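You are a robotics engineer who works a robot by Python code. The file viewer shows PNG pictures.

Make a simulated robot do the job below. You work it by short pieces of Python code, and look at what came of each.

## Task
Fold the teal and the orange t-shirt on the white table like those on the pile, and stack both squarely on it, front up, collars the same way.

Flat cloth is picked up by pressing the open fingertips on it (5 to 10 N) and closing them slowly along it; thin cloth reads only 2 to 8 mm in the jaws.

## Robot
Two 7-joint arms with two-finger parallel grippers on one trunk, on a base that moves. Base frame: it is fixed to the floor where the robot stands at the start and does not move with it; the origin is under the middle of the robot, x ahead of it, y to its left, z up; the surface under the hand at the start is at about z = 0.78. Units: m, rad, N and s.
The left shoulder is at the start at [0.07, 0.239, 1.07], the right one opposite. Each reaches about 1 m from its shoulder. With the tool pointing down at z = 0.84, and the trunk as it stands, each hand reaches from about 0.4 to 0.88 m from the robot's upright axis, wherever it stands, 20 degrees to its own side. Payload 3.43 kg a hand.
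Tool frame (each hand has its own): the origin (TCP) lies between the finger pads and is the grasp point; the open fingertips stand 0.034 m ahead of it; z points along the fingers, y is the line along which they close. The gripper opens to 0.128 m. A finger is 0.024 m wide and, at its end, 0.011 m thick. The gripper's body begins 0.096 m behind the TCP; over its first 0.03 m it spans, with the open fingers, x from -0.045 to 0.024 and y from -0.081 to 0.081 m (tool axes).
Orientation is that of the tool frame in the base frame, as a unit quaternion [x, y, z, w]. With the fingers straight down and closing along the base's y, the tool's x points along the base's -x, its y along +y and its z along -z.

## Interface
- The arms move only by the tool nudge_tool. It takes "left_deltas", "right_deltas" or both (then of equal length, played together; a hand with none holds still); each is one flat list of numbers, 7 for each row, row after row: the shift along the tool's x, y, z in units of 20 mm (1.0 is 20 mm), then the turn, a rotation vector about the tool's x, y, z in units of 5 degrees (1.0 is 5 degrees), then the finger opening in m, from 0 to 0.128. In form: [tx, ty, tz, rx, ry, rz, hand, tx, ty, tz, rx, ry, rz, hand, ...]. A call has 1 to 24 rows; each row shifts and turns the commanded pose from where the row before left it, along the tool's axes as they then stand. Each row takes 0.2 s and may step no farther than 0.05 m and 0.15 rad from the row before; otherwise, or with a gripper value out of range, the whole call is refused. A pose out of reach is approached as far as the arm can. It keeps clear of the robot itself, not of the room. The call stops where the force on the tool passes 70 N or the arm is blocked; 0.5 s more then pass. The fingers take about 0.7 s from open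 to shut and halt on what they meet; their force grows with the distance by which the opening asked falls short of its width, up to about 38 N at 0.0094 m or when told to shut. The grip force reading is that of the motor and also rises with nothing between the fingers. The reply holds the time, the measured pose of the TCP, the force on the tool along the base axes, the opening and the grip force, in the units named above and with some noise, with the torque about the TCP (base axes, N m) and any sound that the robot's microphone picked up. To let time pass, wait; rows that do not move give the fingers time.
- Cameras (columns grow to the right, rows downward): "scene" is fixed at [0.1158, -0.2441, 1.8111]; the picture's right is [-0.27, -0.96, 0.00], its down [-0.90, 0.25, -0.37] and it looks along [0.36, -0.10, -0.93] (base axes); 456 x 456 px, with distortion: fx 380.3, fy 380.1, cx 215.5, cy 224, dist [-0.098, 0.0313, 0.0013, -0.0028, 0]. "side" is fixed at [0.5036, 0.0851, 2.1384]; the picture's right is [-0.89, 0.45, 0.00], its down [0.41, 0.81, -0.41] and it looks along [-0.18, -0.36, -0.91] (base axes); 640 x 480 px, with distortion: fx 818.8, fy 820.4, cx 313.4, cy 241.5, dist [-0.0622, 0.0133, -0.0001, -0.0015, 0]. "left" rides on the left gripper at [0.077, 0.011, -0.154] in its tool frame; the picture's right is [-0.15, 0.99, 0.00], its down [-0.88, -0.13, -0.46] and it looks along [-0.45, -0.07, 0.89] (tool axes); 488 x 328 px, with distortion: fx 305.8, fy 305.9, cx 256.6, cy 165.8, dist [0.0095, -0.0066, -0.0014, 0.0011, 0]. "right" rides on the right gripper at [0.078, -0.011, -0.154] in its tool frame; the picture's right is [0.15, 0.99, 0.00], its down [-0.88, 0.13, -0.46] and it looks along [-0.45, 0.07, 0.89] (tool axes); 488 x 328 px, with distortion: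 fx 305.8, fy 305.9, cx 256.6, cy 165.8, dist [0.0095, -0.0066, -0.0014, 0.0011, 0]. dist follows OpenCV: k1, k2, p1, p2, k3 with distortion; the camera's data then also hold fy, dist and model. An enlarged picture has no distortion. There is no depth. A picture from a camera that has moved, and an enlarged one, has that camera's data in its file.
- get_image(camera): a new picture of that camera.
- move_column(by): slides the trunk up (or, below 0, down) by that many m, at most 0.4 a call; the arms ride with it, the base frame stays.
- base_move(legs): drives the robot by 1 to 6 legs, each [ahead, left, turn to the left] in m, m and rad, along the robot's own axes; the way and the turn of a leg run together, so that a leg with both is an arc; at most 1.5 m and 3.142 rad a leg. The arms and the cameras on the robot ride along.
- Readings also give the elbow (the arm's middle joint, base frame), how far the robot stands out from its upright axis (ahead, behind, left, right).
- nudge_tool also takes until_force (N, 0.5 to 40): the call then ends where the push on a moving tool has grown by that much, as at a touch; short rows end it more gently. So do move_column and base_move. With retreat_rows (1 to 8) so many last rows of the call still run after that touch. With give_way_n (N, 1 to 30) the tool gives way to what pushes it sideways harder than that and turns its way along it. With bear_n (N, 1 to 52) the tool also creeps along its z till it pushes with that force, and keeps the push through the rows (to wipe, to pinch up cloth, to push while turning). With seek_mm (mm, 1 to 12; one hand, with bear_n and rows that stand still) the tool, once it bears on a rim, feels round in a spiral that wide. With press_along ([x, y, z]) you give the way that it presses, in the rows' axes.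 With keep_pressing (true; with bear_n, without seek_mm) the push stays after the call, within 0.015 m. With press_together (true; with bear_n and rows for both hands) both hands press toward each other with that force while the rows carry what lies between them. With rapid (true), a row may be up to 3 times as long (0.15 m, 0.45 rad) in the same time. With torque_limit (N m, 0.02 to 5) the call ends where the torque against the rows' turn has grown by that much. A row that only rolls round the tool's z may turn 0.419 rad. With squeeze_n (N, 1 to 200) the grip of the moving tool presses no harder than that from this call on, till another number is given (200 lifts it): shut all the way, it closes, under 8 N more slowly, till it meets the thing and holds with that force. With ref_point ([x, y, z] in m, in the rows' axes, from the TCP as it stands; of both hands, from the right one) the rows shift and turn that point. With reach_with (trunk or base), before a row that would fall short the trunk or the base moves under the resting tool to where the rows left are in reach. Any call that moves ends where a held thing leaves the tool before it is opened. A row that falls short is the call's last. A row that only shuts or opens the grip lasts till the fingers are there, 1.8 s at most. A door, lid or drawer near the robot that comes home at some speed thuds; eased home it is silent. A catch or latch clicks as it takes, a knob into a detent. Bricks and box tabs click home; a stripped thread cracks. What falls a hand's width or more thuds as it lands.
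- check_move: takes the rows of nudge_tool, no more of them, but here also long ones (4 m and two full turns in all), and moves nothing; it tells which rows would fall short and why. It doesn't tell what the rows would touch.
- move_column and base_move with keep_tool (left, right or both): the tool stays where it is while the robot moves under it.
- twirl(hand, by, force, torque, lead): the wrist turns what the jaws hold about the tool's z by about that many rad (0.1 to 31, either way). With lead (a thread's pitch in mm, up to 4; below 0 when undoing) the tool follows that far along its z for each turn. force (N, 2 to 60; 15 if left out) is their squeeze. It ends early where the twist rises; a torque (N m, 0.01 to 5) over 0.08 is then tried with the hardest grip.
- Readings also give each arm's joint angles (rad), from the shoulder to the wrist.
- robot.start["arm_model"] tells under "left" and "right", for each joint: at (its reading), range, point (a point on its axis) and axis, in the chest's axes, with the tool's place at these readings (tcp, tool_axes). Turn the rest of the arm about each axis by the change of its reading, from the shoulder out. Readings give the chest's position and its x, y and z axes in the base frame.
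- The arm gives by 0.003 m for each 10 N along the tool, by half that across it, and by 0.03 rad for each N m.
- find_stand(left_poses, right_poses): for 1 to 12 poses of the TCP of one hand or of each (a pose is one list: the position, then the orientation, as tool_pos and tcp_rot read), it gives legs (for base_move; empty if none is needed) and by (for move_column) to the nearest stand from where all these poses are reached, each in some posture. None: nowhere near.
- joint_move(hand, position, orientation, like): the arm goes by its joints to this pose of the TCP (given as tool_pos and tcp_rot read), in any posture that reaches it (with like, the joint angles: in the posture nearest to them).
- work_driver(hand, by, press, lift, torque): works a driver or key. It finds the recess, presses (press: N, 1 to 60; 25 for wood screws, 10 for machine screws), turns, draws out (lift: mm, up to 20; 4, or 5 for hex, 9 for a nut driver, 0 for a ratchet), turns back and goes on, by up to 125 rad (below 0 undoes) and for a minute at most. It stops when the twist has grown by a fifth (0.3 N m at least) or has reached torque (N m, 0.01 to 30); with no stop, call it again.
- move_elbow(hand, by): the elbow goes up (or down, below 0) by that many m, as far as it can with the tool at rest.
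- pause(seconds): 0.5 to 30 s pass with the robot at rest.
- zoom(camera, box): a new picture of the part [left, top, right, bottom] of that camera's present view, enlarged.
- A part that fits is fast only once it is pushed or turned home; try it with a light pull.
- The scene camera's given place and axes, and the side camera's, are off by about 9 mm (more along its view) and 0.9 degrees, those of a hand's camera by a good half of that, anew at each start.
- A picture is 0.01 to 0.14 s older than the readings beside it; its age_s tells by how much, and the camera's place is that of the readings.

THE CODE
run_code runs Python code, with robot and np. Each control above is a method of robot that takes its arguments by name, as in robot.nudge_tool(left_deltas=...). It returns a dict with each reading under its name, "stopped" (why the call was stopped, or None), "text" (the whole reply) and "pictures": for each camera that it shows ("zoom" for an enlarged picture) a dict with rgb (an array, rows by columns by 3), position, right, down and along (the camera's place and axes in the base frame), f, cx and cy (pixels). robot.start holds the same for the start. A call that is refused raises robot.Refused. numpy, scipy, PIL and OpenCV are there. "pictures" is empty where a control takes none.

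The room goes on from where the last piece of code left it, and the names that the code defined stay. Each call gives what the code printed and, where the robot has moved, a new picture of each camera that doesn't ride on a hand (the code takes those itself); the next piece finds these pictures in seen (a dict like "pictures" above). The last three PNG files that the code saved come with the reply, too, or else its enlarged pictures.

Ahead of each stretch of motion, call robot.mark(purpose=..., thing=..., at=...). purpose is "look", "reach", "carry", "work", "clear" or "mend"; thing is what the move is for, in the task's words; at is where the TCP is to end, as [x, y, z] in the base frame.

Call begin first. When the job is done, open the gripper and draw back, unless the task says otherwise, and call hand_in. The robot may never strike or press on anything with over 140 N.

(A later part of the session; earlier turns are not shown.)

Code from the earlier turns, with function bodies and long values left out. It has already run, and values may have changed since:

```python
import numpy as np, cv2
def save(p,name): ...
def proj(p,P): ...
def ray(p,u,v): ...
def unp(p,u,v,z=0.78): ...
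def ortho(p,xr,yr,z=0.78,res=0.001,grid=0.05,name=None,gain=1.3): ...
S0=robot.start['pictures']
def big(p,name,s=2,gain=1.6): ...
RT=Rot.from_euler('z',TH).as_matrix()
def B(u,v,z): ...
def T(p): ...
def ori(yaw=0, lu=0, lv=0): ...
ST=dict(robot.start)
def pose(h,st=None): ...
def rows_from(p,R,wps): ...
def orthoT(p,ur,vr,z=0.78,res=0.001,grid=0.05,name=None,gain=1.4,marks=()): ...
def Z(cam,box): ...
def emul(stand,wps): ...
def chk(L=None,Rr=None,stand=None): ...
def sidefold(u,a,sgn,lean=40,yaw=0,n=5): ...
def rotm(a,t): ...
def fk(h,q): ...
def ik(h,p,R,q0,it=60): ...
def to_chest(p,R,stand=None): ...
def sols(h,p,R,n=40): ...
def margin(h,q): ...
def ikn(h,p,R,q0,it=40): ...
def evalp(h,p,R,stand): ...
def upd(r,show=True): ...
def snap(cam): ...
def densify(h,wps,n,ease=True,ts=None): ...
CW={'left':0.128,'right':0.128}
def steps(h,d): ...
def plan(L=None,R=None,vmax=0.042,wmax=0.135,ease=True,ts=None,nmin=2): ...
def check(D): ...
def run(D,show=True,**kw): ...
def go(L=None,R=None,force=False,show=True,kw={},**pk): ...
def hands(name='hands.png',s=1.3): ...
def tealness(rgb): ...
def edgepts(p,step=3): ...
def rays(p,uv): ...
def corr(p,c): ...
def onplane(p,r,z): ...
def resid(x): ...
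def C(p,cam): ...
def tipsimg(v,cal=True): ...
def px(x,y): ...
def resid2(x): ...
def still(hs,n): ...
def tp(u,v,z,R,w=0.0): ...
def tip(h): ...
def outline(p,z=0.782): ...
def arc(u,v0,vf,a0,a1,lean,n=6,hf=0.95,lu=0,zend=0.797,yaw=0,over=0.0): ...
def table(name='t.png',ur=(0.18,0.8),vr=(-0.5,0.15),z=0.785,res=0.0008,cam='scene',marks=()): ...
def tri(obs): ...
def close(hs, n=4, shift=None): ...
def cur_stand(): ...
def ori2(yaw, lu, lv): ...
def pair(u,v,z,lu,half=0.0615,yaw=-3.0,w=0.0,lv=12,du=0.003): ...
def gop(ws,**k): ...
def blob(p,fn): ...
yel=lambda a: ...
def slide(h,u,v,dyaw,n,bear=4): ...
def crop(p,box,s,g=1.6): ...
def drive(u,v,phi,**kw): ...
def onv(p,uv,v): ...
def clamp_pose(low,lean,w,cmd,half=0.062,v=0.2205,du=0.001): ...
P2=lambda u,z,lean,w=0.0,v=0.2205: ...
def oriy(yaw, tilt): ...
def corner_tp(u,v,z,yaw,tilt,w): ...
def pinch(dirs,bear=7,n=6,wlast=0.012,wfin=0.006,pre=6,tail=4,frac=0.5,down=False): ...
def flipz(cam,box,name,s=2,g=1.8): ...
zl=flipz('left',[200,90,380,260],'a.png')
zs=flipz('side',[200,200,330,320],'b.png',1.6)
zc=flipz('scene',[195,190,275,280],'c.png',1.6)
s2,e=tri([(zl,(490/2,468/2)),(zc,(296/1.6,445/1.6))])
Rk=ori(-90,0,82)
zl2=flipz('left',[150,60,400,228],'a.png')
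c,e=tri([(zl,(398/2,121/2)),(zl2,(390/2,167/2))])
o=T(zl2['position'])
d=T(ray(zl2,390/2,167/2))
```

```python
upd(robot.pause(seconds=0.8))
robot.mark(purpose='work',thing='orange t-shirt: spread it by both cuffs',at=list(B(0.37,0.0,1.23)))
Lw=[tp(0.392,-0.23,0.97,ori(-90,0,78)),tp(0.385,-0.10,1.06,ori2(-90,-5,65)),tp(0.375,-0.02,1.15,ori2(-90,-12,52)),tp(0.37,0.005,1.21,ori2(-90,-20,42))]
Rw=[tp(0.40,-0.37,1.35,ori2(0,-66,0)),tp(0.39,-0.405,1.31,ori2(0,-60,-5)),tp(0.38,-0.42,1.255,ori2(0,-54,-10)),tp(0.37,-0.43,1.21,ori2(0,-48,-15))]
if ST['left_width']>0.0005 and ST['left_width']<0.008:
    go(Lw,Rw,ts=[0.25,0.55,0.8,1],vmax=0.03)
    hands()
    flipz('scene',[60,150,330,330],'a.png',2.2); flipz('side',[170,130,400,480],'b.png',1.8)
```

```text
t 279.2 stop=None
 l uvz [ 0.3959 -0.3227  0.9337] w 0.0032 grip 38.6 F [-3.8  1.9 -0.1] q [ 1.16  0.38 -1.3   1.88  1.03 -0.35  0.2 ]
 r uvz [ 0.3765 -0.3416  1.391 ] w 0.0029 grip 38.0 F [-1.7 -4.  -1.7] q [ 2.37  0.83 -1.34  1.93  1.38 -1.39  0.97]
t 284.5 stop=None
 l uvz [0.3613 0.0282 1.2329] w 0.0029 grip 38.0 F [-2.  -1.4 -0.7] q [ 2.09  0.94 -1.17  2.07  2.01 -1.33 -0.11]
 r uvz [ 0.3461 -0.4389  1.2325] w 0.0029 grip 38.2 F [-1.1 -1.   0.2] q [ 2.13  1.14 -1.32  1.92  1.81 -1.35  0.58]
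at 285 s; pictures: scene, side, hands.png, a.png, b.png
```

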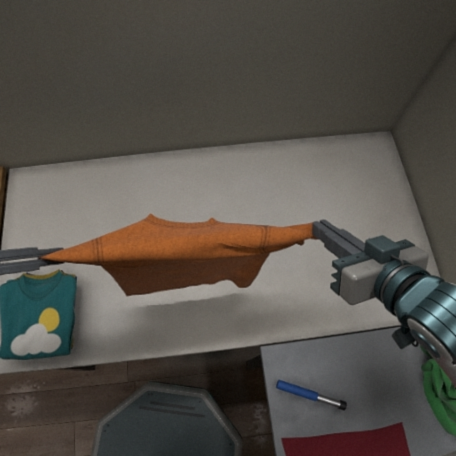

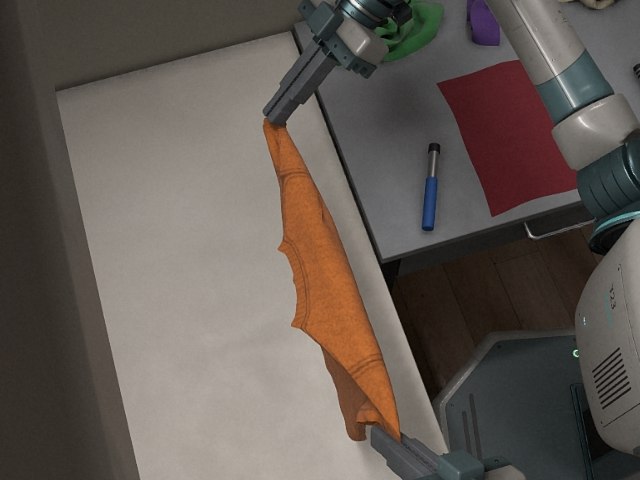

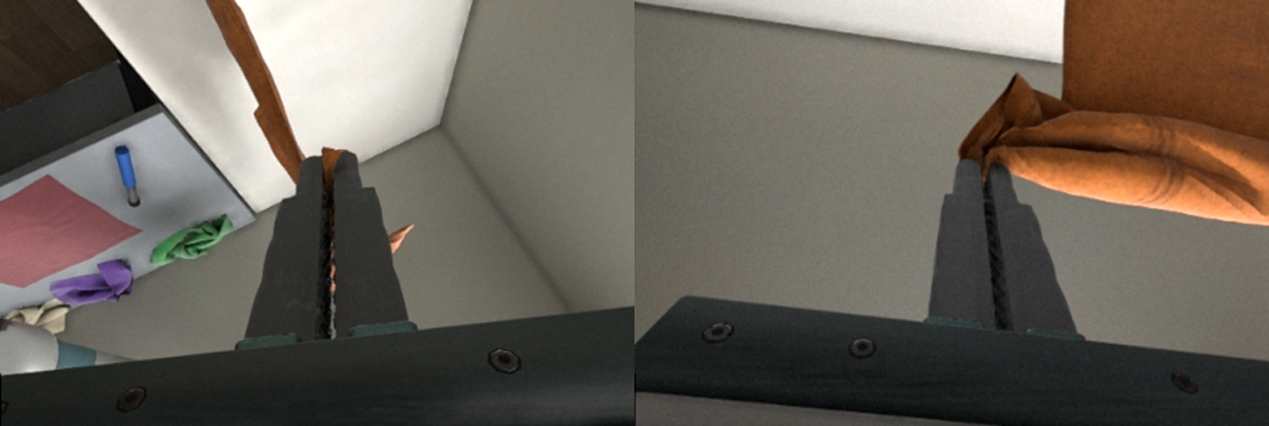

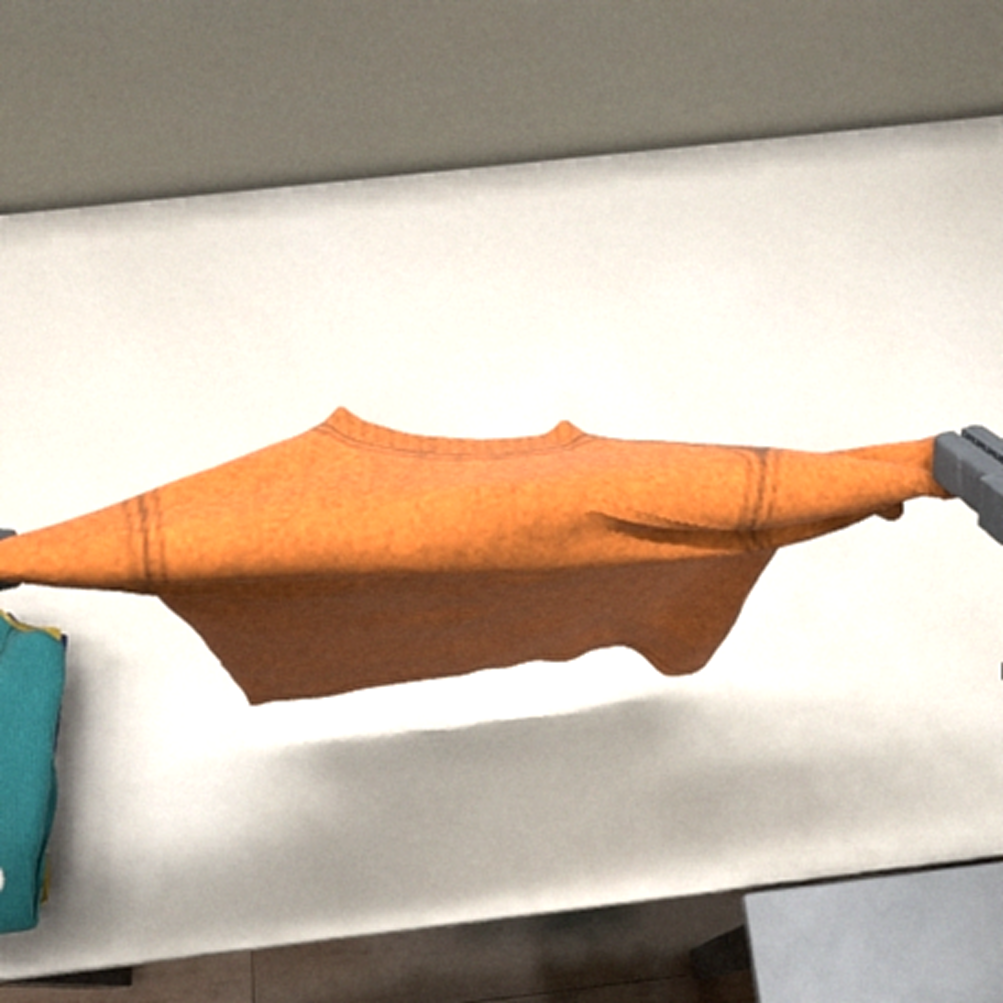

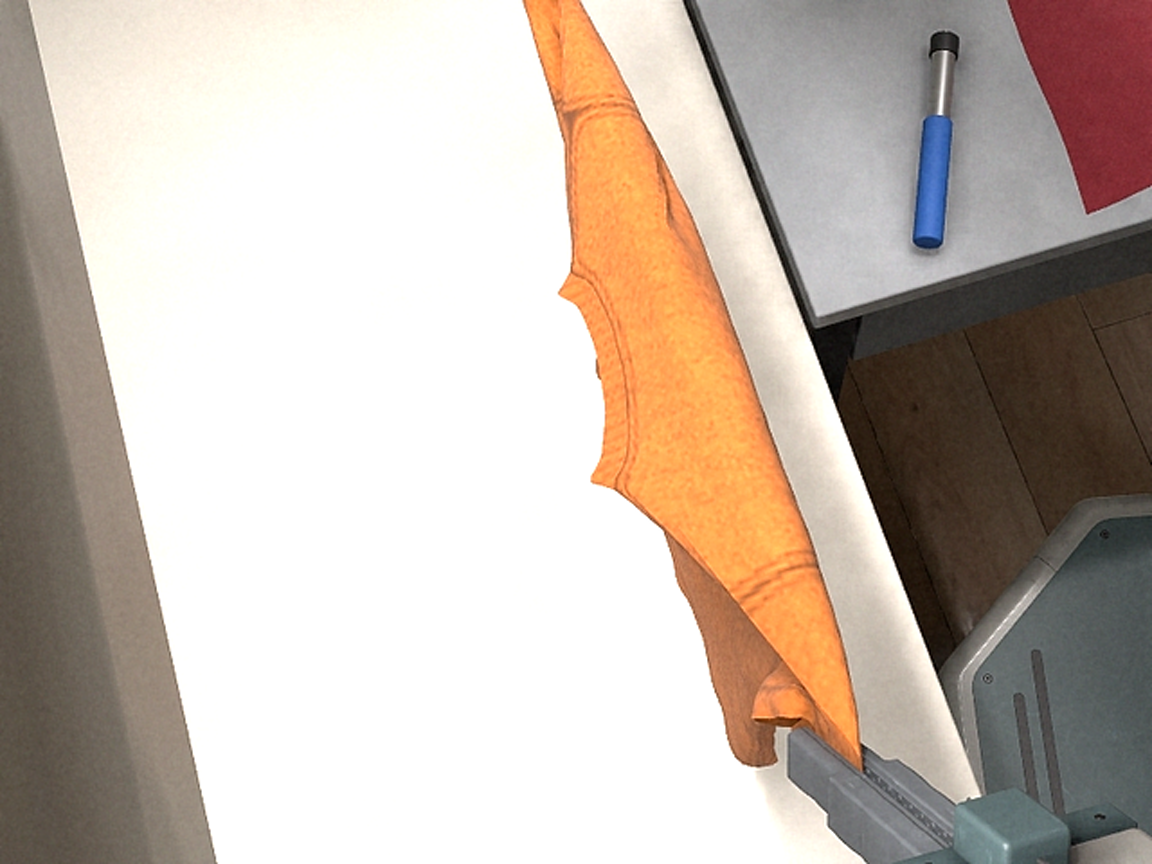

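```python
def spread(u,z,luL,lvL,luR,lvR,v=-0.185,half=0.218,w=0.0):
    return tp(u,v+half,z,ori2(-90,luL,lvL),w),tp(u,v-half,z,ori2(0,luR,lvR),w)
robot.mark(purpose='work',thing='orange t-shirt: lay it flat, back up',at=list(B(0.58,0.03,0.86)))
ws=[spread(0.28,1.18,-15,35,-38,-15,v=-0.2),spread(0.235,1.135,-12,30,-32,-15,v=-0.19),spread(0.27,1.09,-8,28,-25,-12),spread(0.37,1.02,0,25,-12,-10),spread(0.47,0.93,8,22,0,-5),spread(0.555,0.845,14,20,8,0)]
gop(ws,vmax=0.03)
hands(); zz=table(ur=(0.18,0.8),vr=(-0.52,0.15))
flipz('side',[110,230,450,480],'b.png',1.6)
```

```text
t 292.6 stop=None
 l uvz [0.5619 0.0431 0.8756] w 0.0029 grip 38.2 F [-1.7  0.1 -0.8] q [ 1.58  0.71 -1.51  1.41  1.96 -1.49 -0.6 ]
 r uvz [ 0.5604 -0.4029  0.8802] w 0.0029 grip 38.5 F [-0.4  0.3  0.5] q [ 1.7   0.33 -1.74  0.85  1.78 -1.68  0.27]
at 294 s; pictures: scene, side, hands.png, t.png, b.png
```

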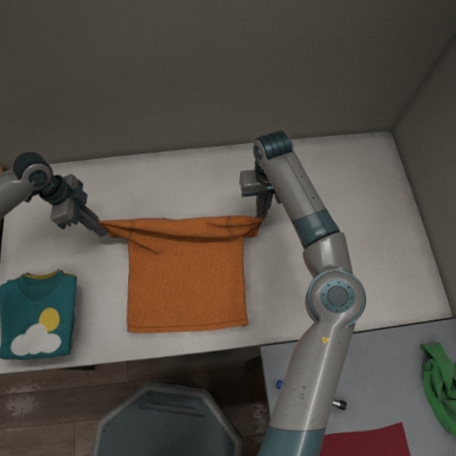

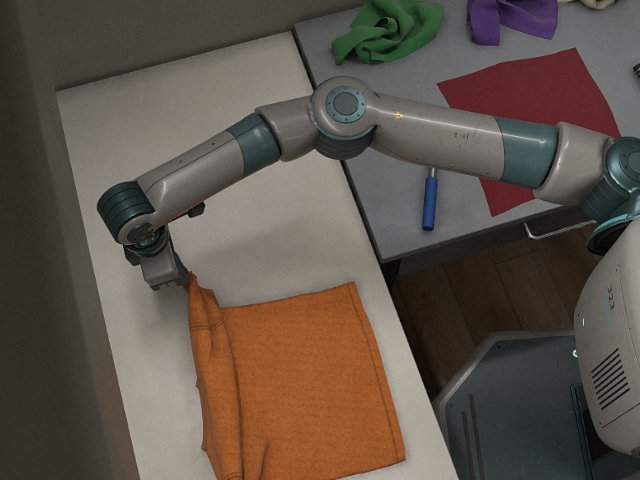

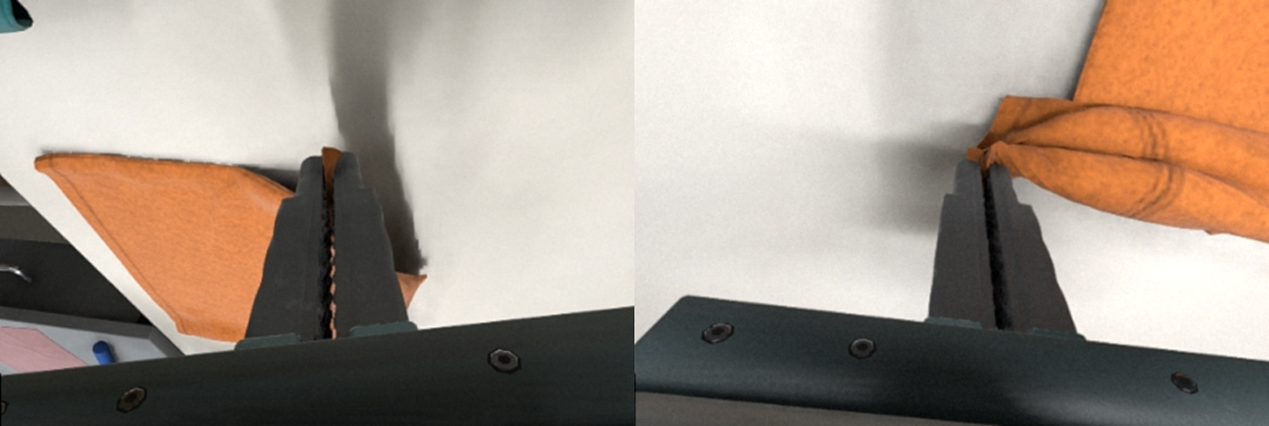

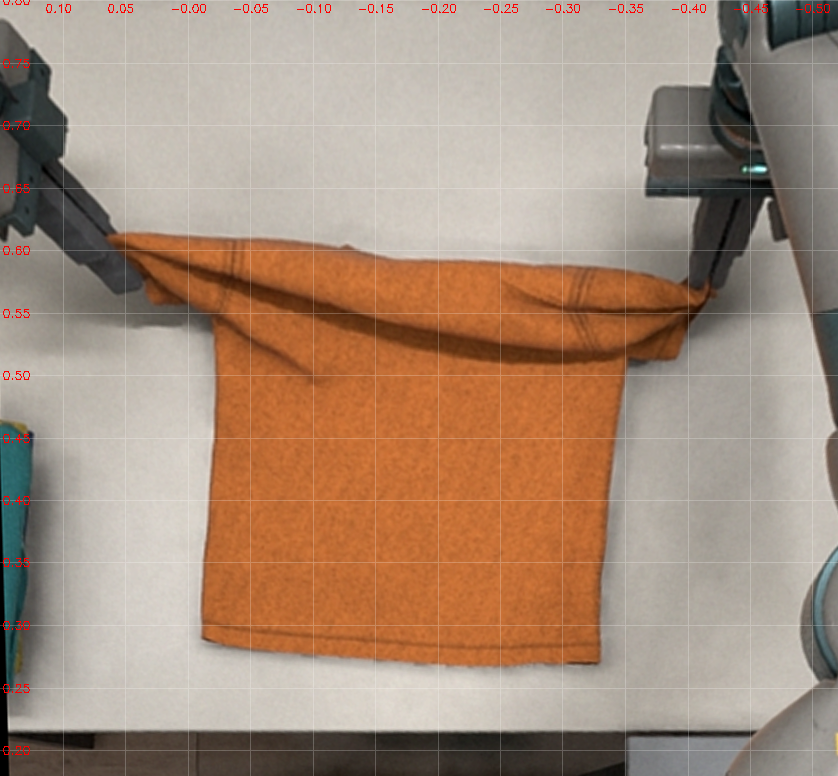

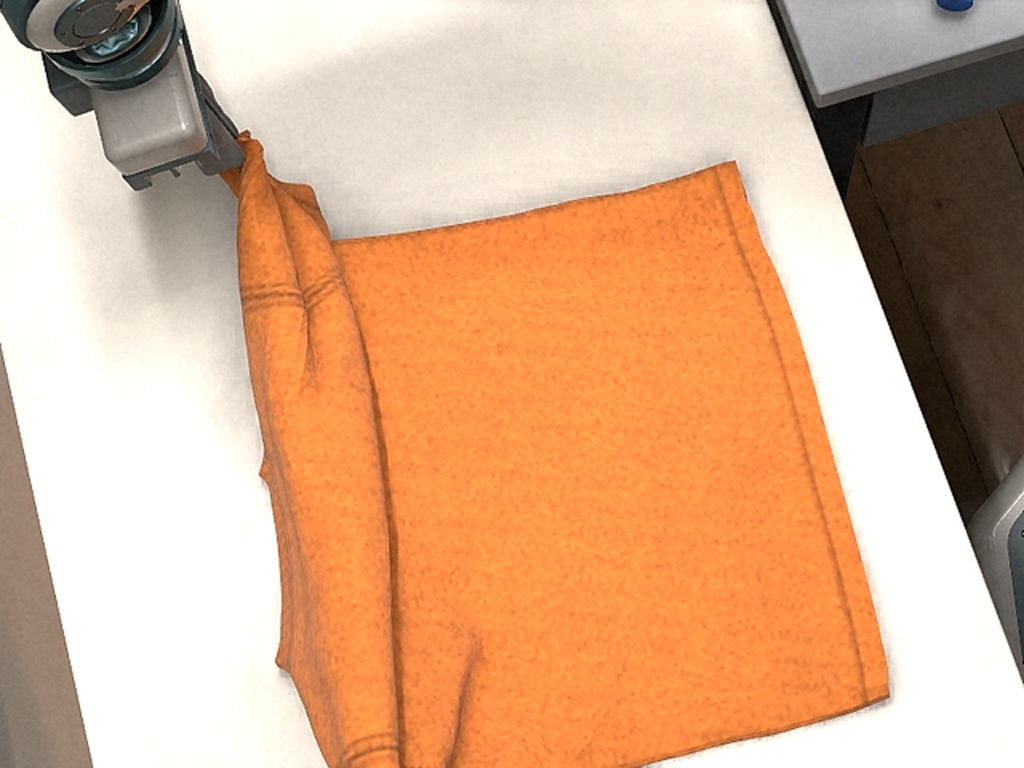

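```python
zs=table('t.png',ur=(0.18,0.8),vr=(-0.55,0.15),z=0.785)
pl,pr=hands()
print(tip('left'),tip('right'), cur_stand())
sd=robot.get_image(camera='side')['pictures']['side']
cs=proj(S0['side'],np.array([B(u,v,0.79) for u in (0.2,0.75) for v in (-0.5,0.15)]))
print(cs)
box=[max(0,cs[:,0].min()),max(0,cs[:,1].min()),min(640,cs[:,0].max()),min(480,cs[:,1].max())]
sz=flipz('side',box,'s.png',s=1.5,g=1.4)
```

```text
[0.55411646 0.03147797 0.84460075] [ 0.5559405  -0.40273843  0.84649193] (np.float64(-0.12939268160564432), np.float64(-0.009078763511643793), np.float64(-13.531832907667518), np.float64(-0.0024000000000001798))
[[349.6091771  183.49428187]
 [482.5135615  533.24550148]
 [ 57.97124623 267.11842353]
 [140.79911585 650.74423161]]
at 294 s; pictures: t.png, hands.png, s.png
```

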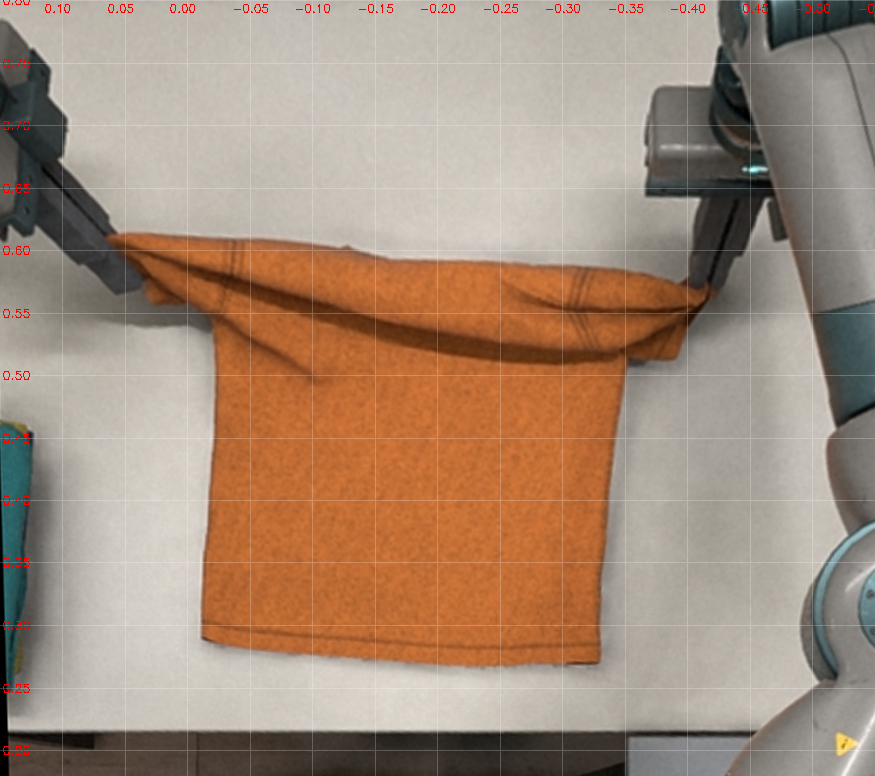

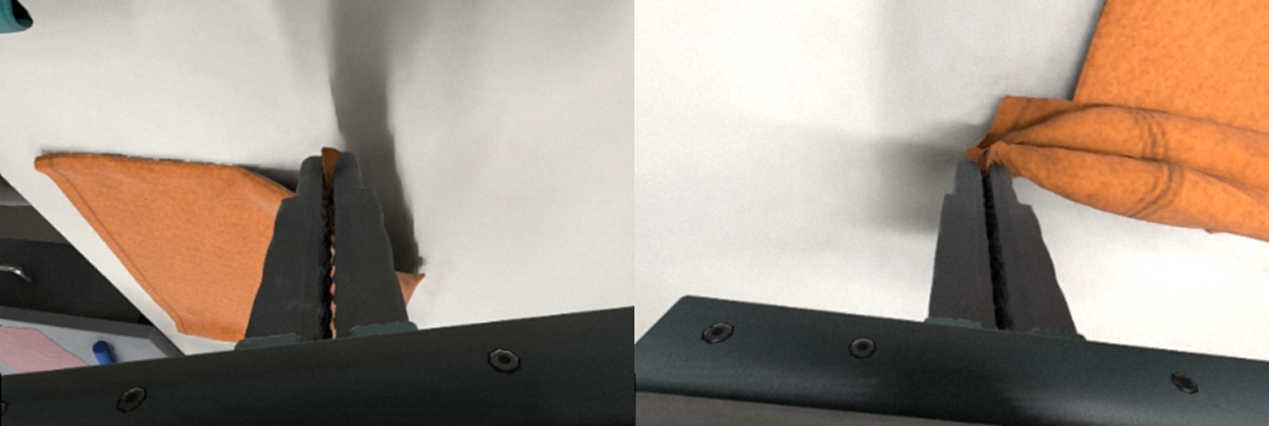

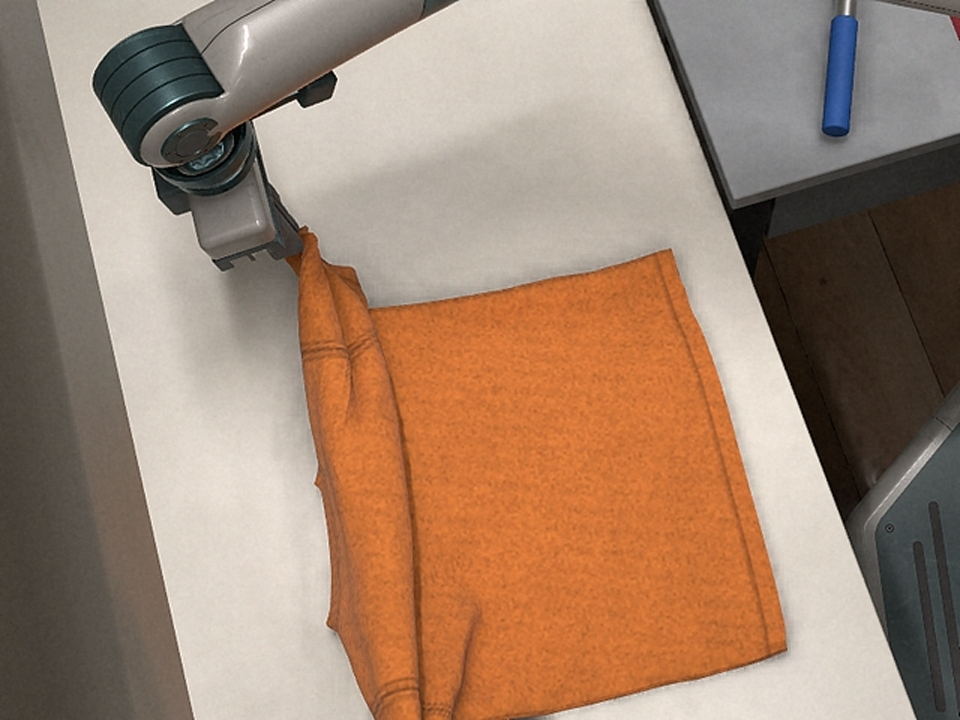

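```python
robot.mark(purpose='carry',thing='orange t-shirt',at=list(map(float,B(0.53,-0.185,0.85))))
ws=[spread(0.538,0.836,14,20,8,0),spread(0.530,0.818,14,20,8,0)]
gop(ws,vmax=0.012)
zs=table('t.png',ur=(0.18,0.8),vr=(-0.55,0.15),z=0.785)
pl,pr=hands()
sz=flipz('side',box,'s.png',s=1.5,g=1.4)
```

```text
t 295.6 stop=None
 l uvz [0.5385 0.0444 0.8497] w 0.0029 grip 38.1 F [-1.4  0.5 -0.9] q [ 1.56  0.75 -1.54  1.52  1.95 -1.42 -0.55]
 r uvz [ 0.5345 -0.4029  0.8519] w 0.0029 grip 38.0 F [0.2 0.7 1.2] q [ 1.67  0.41 -1.74  1.02  1.76 -1.65  0.36]
at 296 s; pictures: scene, side, t.png, hands.png, s.png
```

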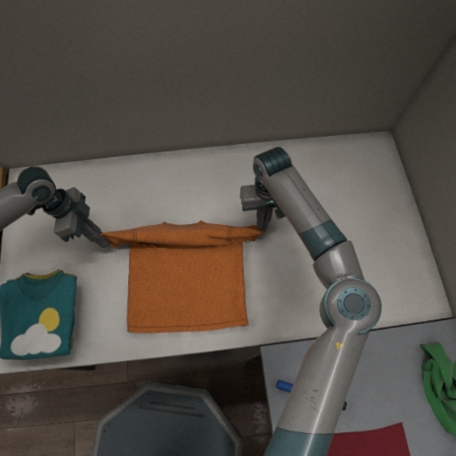

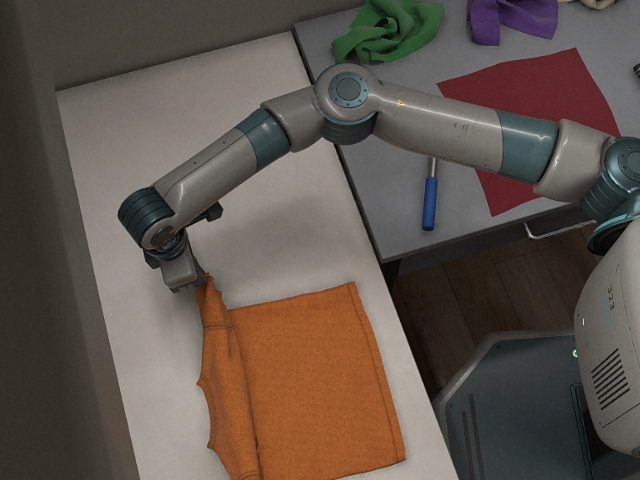

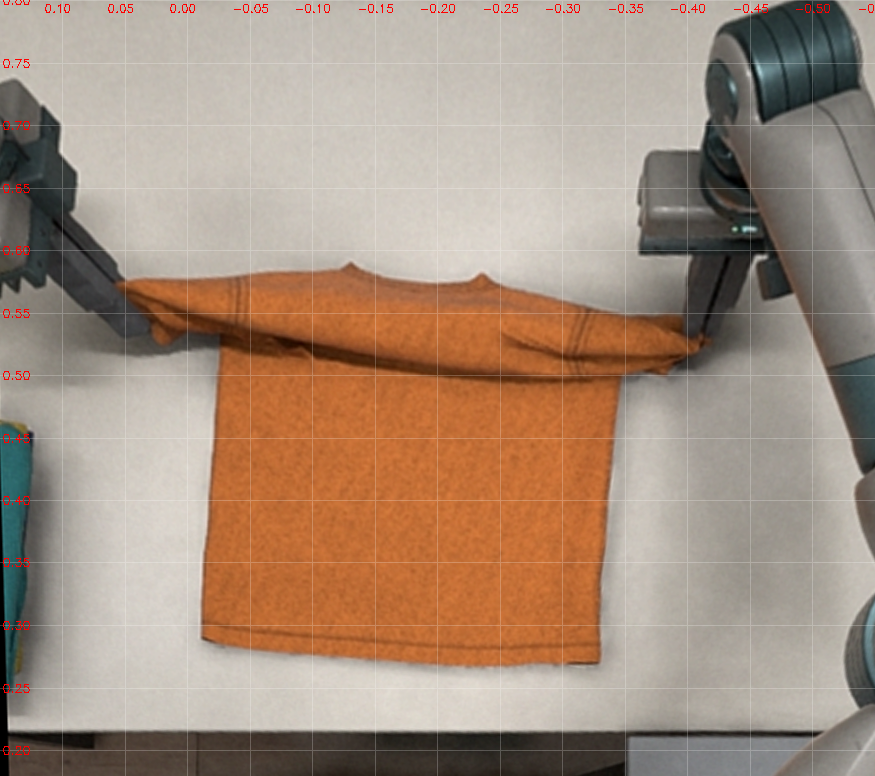

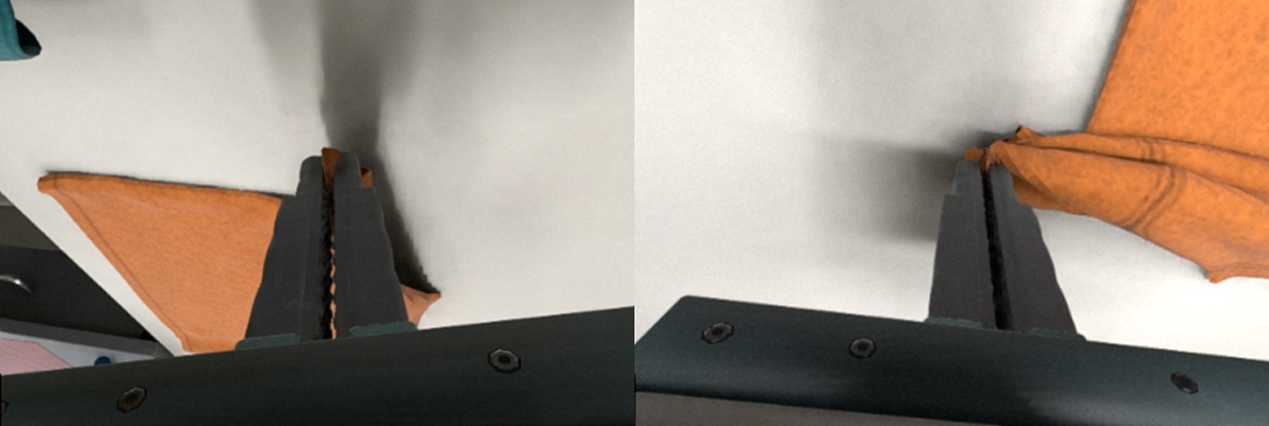

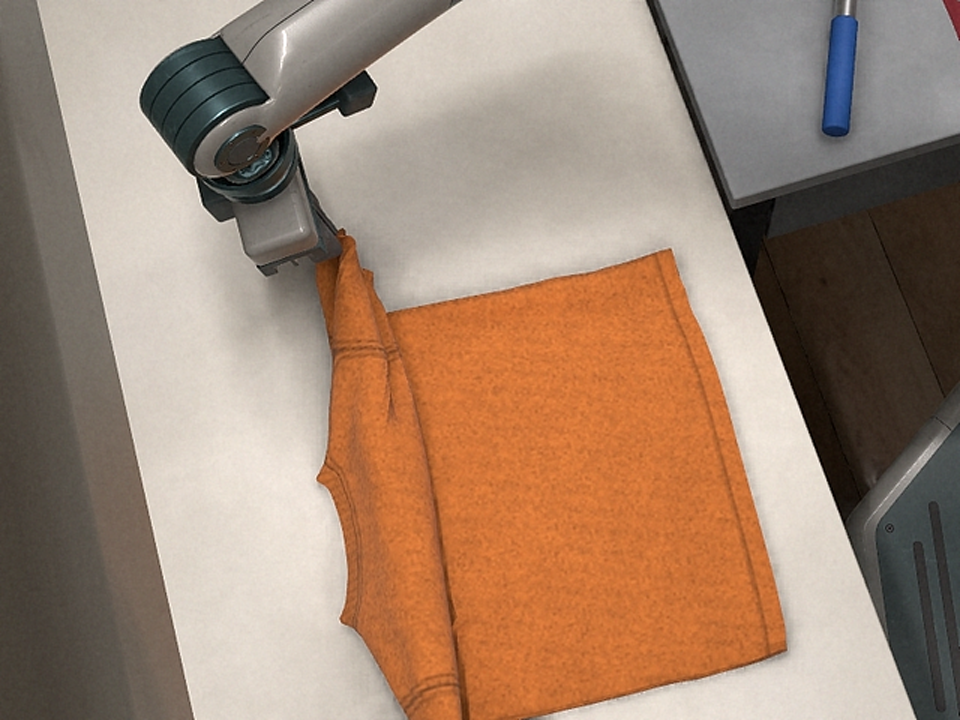

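```python
robot.mark(purpose='carry',thing='orange t-shirt',at=list(map(float,B(0.585,-0.185,0.84))))
ws=[spread(0.545,0.807,14,20,8,0),spread(0.585,0.803,14,20,8,0)]
gop(ws,vmax=0.014)
zs=table('t.png',ur=(0.18,0.8),vr=(-0.55,0.15),z=0.785)
pl,pr=hands()
sz=flipz('side',box,'s.png',s=1.5,g=1.4)
```

```text
t 298.0 stop=None
 l uvz [0.5914 0.0446 0.8345] w 0.0029 grip 38.2 F [-2.  -0.  -0.9] q [ 1.53  0.67 -1.52  1.29  1.94 -1.46 -0.7 ]
 r uvz [ 0.5898 -0.4034  0.8365] w 0.0029 grip 38.0 F [-0.2  0.5  0.4] q [ 1.62  0.19 -1.72  0.55  1.73 -1.67  0.11]
at 298 s; pictures: scene, side, t.png, hands.png, s.png
```

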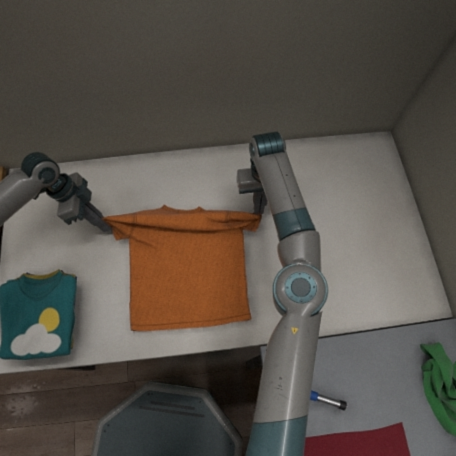

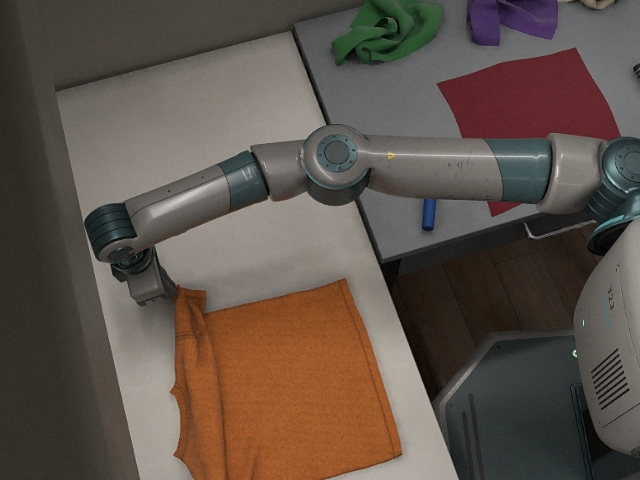

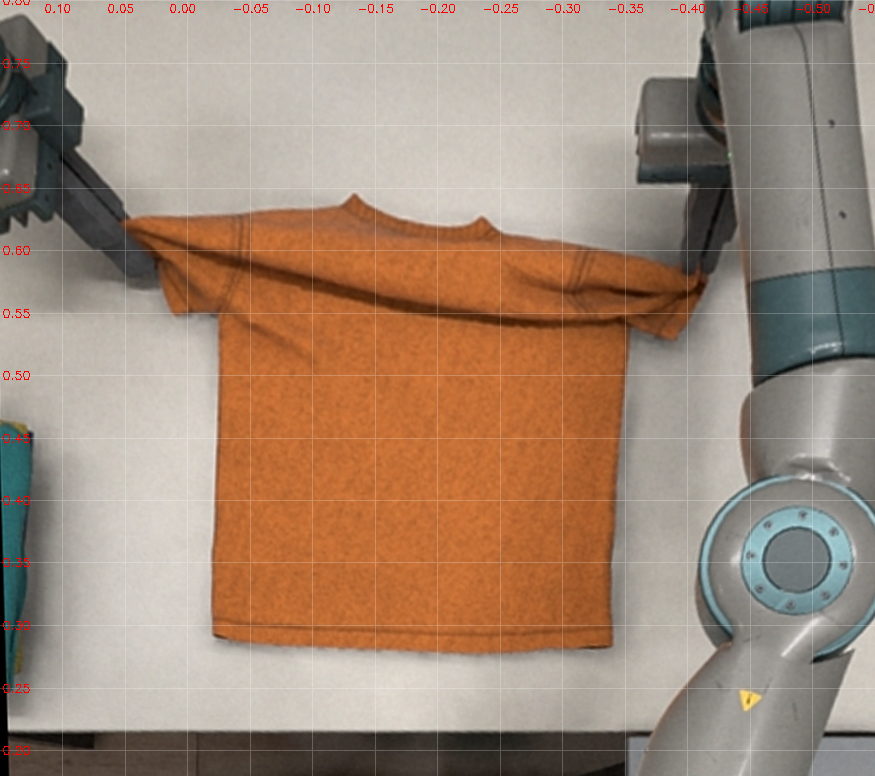

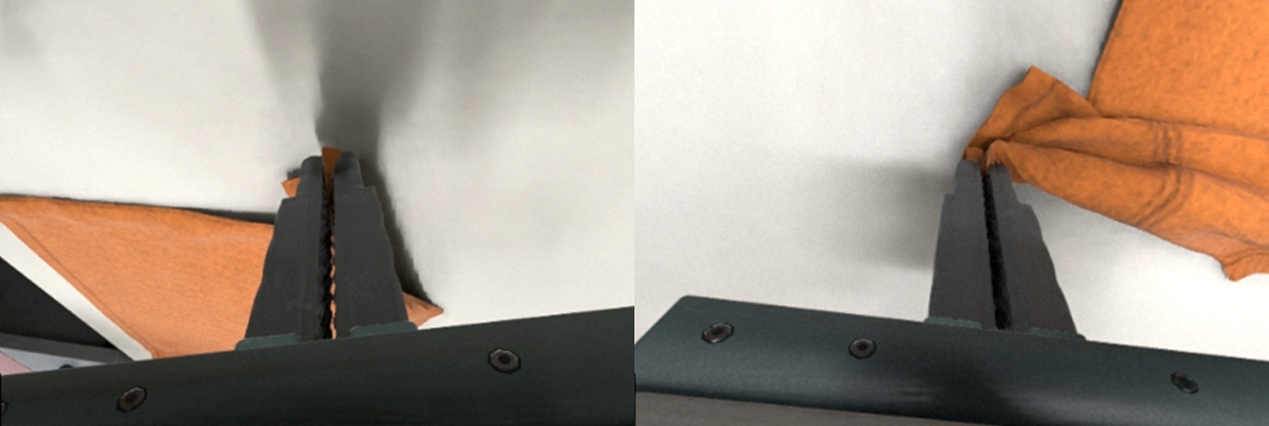

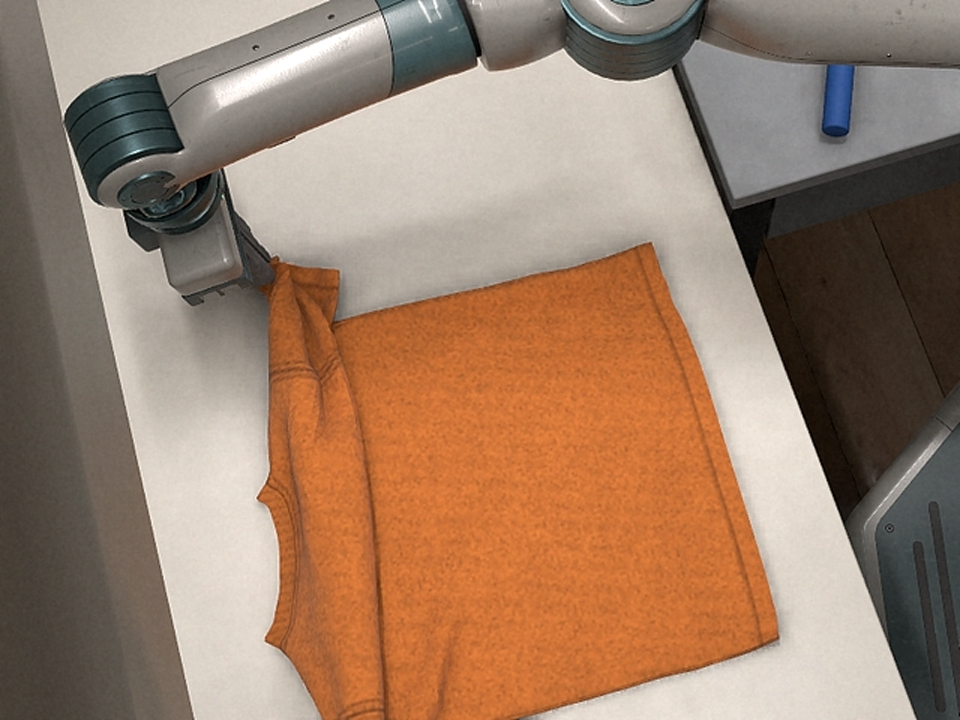

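```python
robot.mark(purpose='clear',thing='orange t-shirt',at=list(map(float,B(0.585,0.07,0.91))))
L=[tp(0.585,0.036,0.804,ori2(-90,14,20),0.03),tp(0.585,0.046,0.812,ori2(-90,14,20),0.035),tp(0.585,0.075,0.87,ori2(-90,5,15),0.035)]
R=[tp(0.585,-0.408,0.805,ori2(0,8,0),0.03),tp(0.585,-0.414,0.82,ori2(0,6,0),0.035),tp(0.585,-0.425,0.87,ori2(0,0,0),0.035)]
r=upd(robot.nudge_tool(left_deltas=[0,0,0,0,0,0,0.03],right_deltas=[0,0,0,0,0,0,0.025])); CW['left']=0.03; CW['right']=0.025
go(L,R,vmax=0.025)
zs=table('t.png',ur=(0.18,0.8),vr=(-0.55,0.15),z=0.785)
pl,pr=hands()
sz=flipz('side',box,'s.png',s=1.5,g=1.4)
```

```text
t 298.8 stop=None
 l uvz [0.5917 0.0451 0.8342] w 0.0299 grip 0.1 F [-1.9  0.4 -0.7] q [ 1.52  0.67 -1.52  1.29  1.94 -1.46 -0.7 ]
 r uvz [ 0.5894 -0.4041  0.8366] w 0.0248 grip 0.1 F [0.1 0.2 0.2] q [ 1.62  0.19 -1.72  0.55  1.73 -1.68  0.11]
t 300.2 stop=None
 l uvz [0.5886 0.0829 0.9032] w 0.0349 grip 0.1 F [-1.3  0.9 -0.3] q [ 1.66  0.76 -1.55  1.44  1.85 -1.51 -0.64]
 r uvz [ 0.5841 -0.4249  0.9036] w 0.0349 grip 0.1 F [-0.1  0.1  0.7] q [ 1.73  0.37 -1.72  0.86  1.74 -1.59  0.24]
at 300 s; pictures: scene, side, t.png, hands.png, s.png
```

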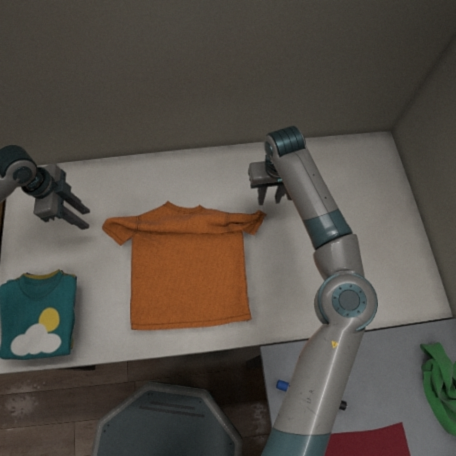

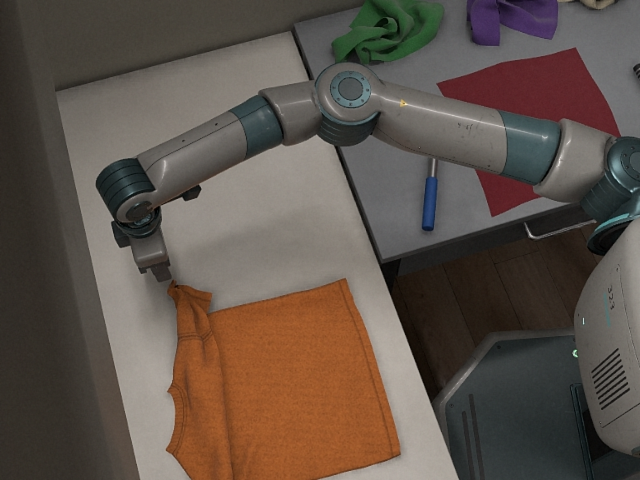

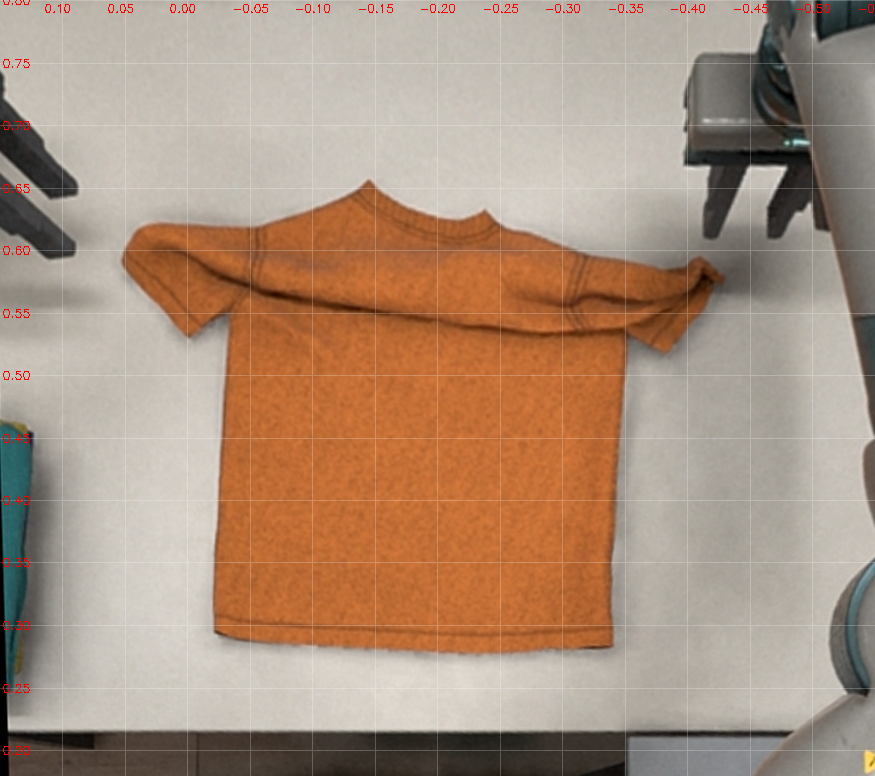

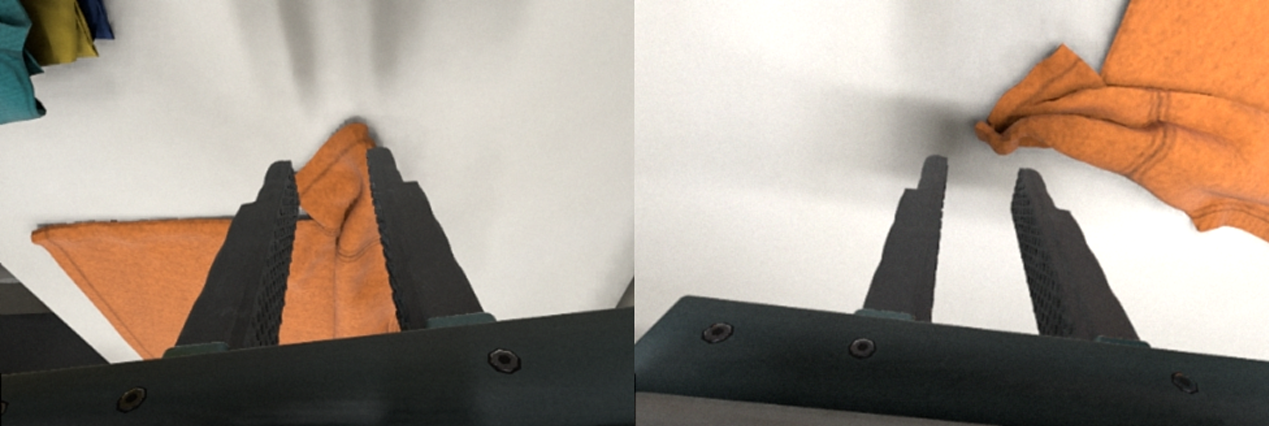

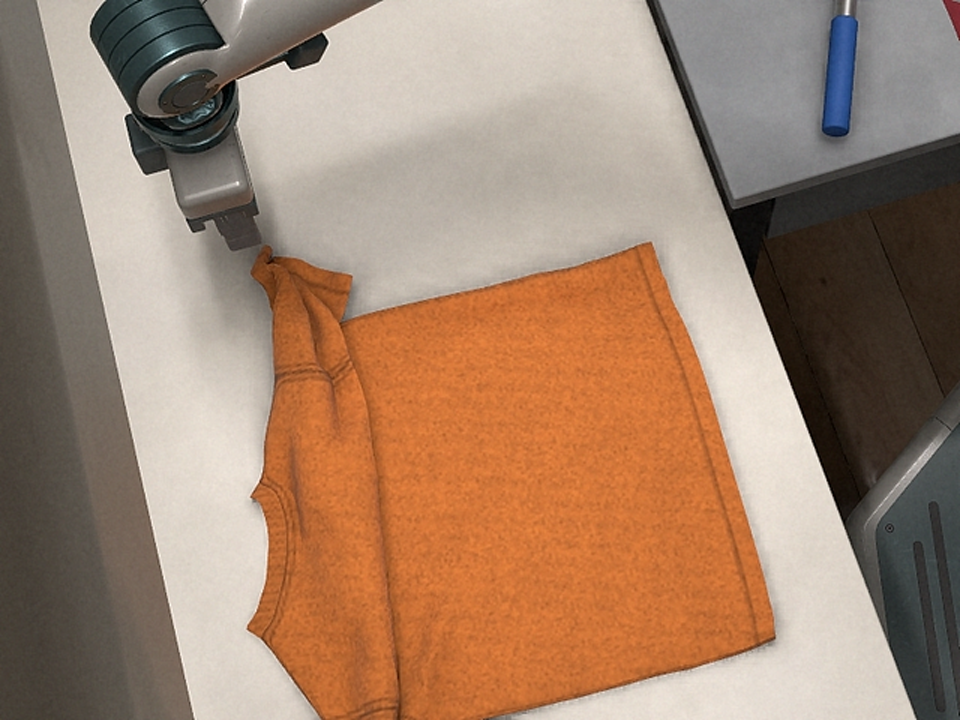

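```python
a=flipz('right',[230,20,488,200],'a.png',s=1.6,g=1.5)
b=flipz('left',[180,70,380,290],'b.png',s=1.6,g=1.5)
zs=table('t.png',ur=(0.48,0.72),vr=(-0.46,0.08),z=0.787,res=0.0005)
```

```text
at 300 s; pictures: a.png, b.png, t.png
```

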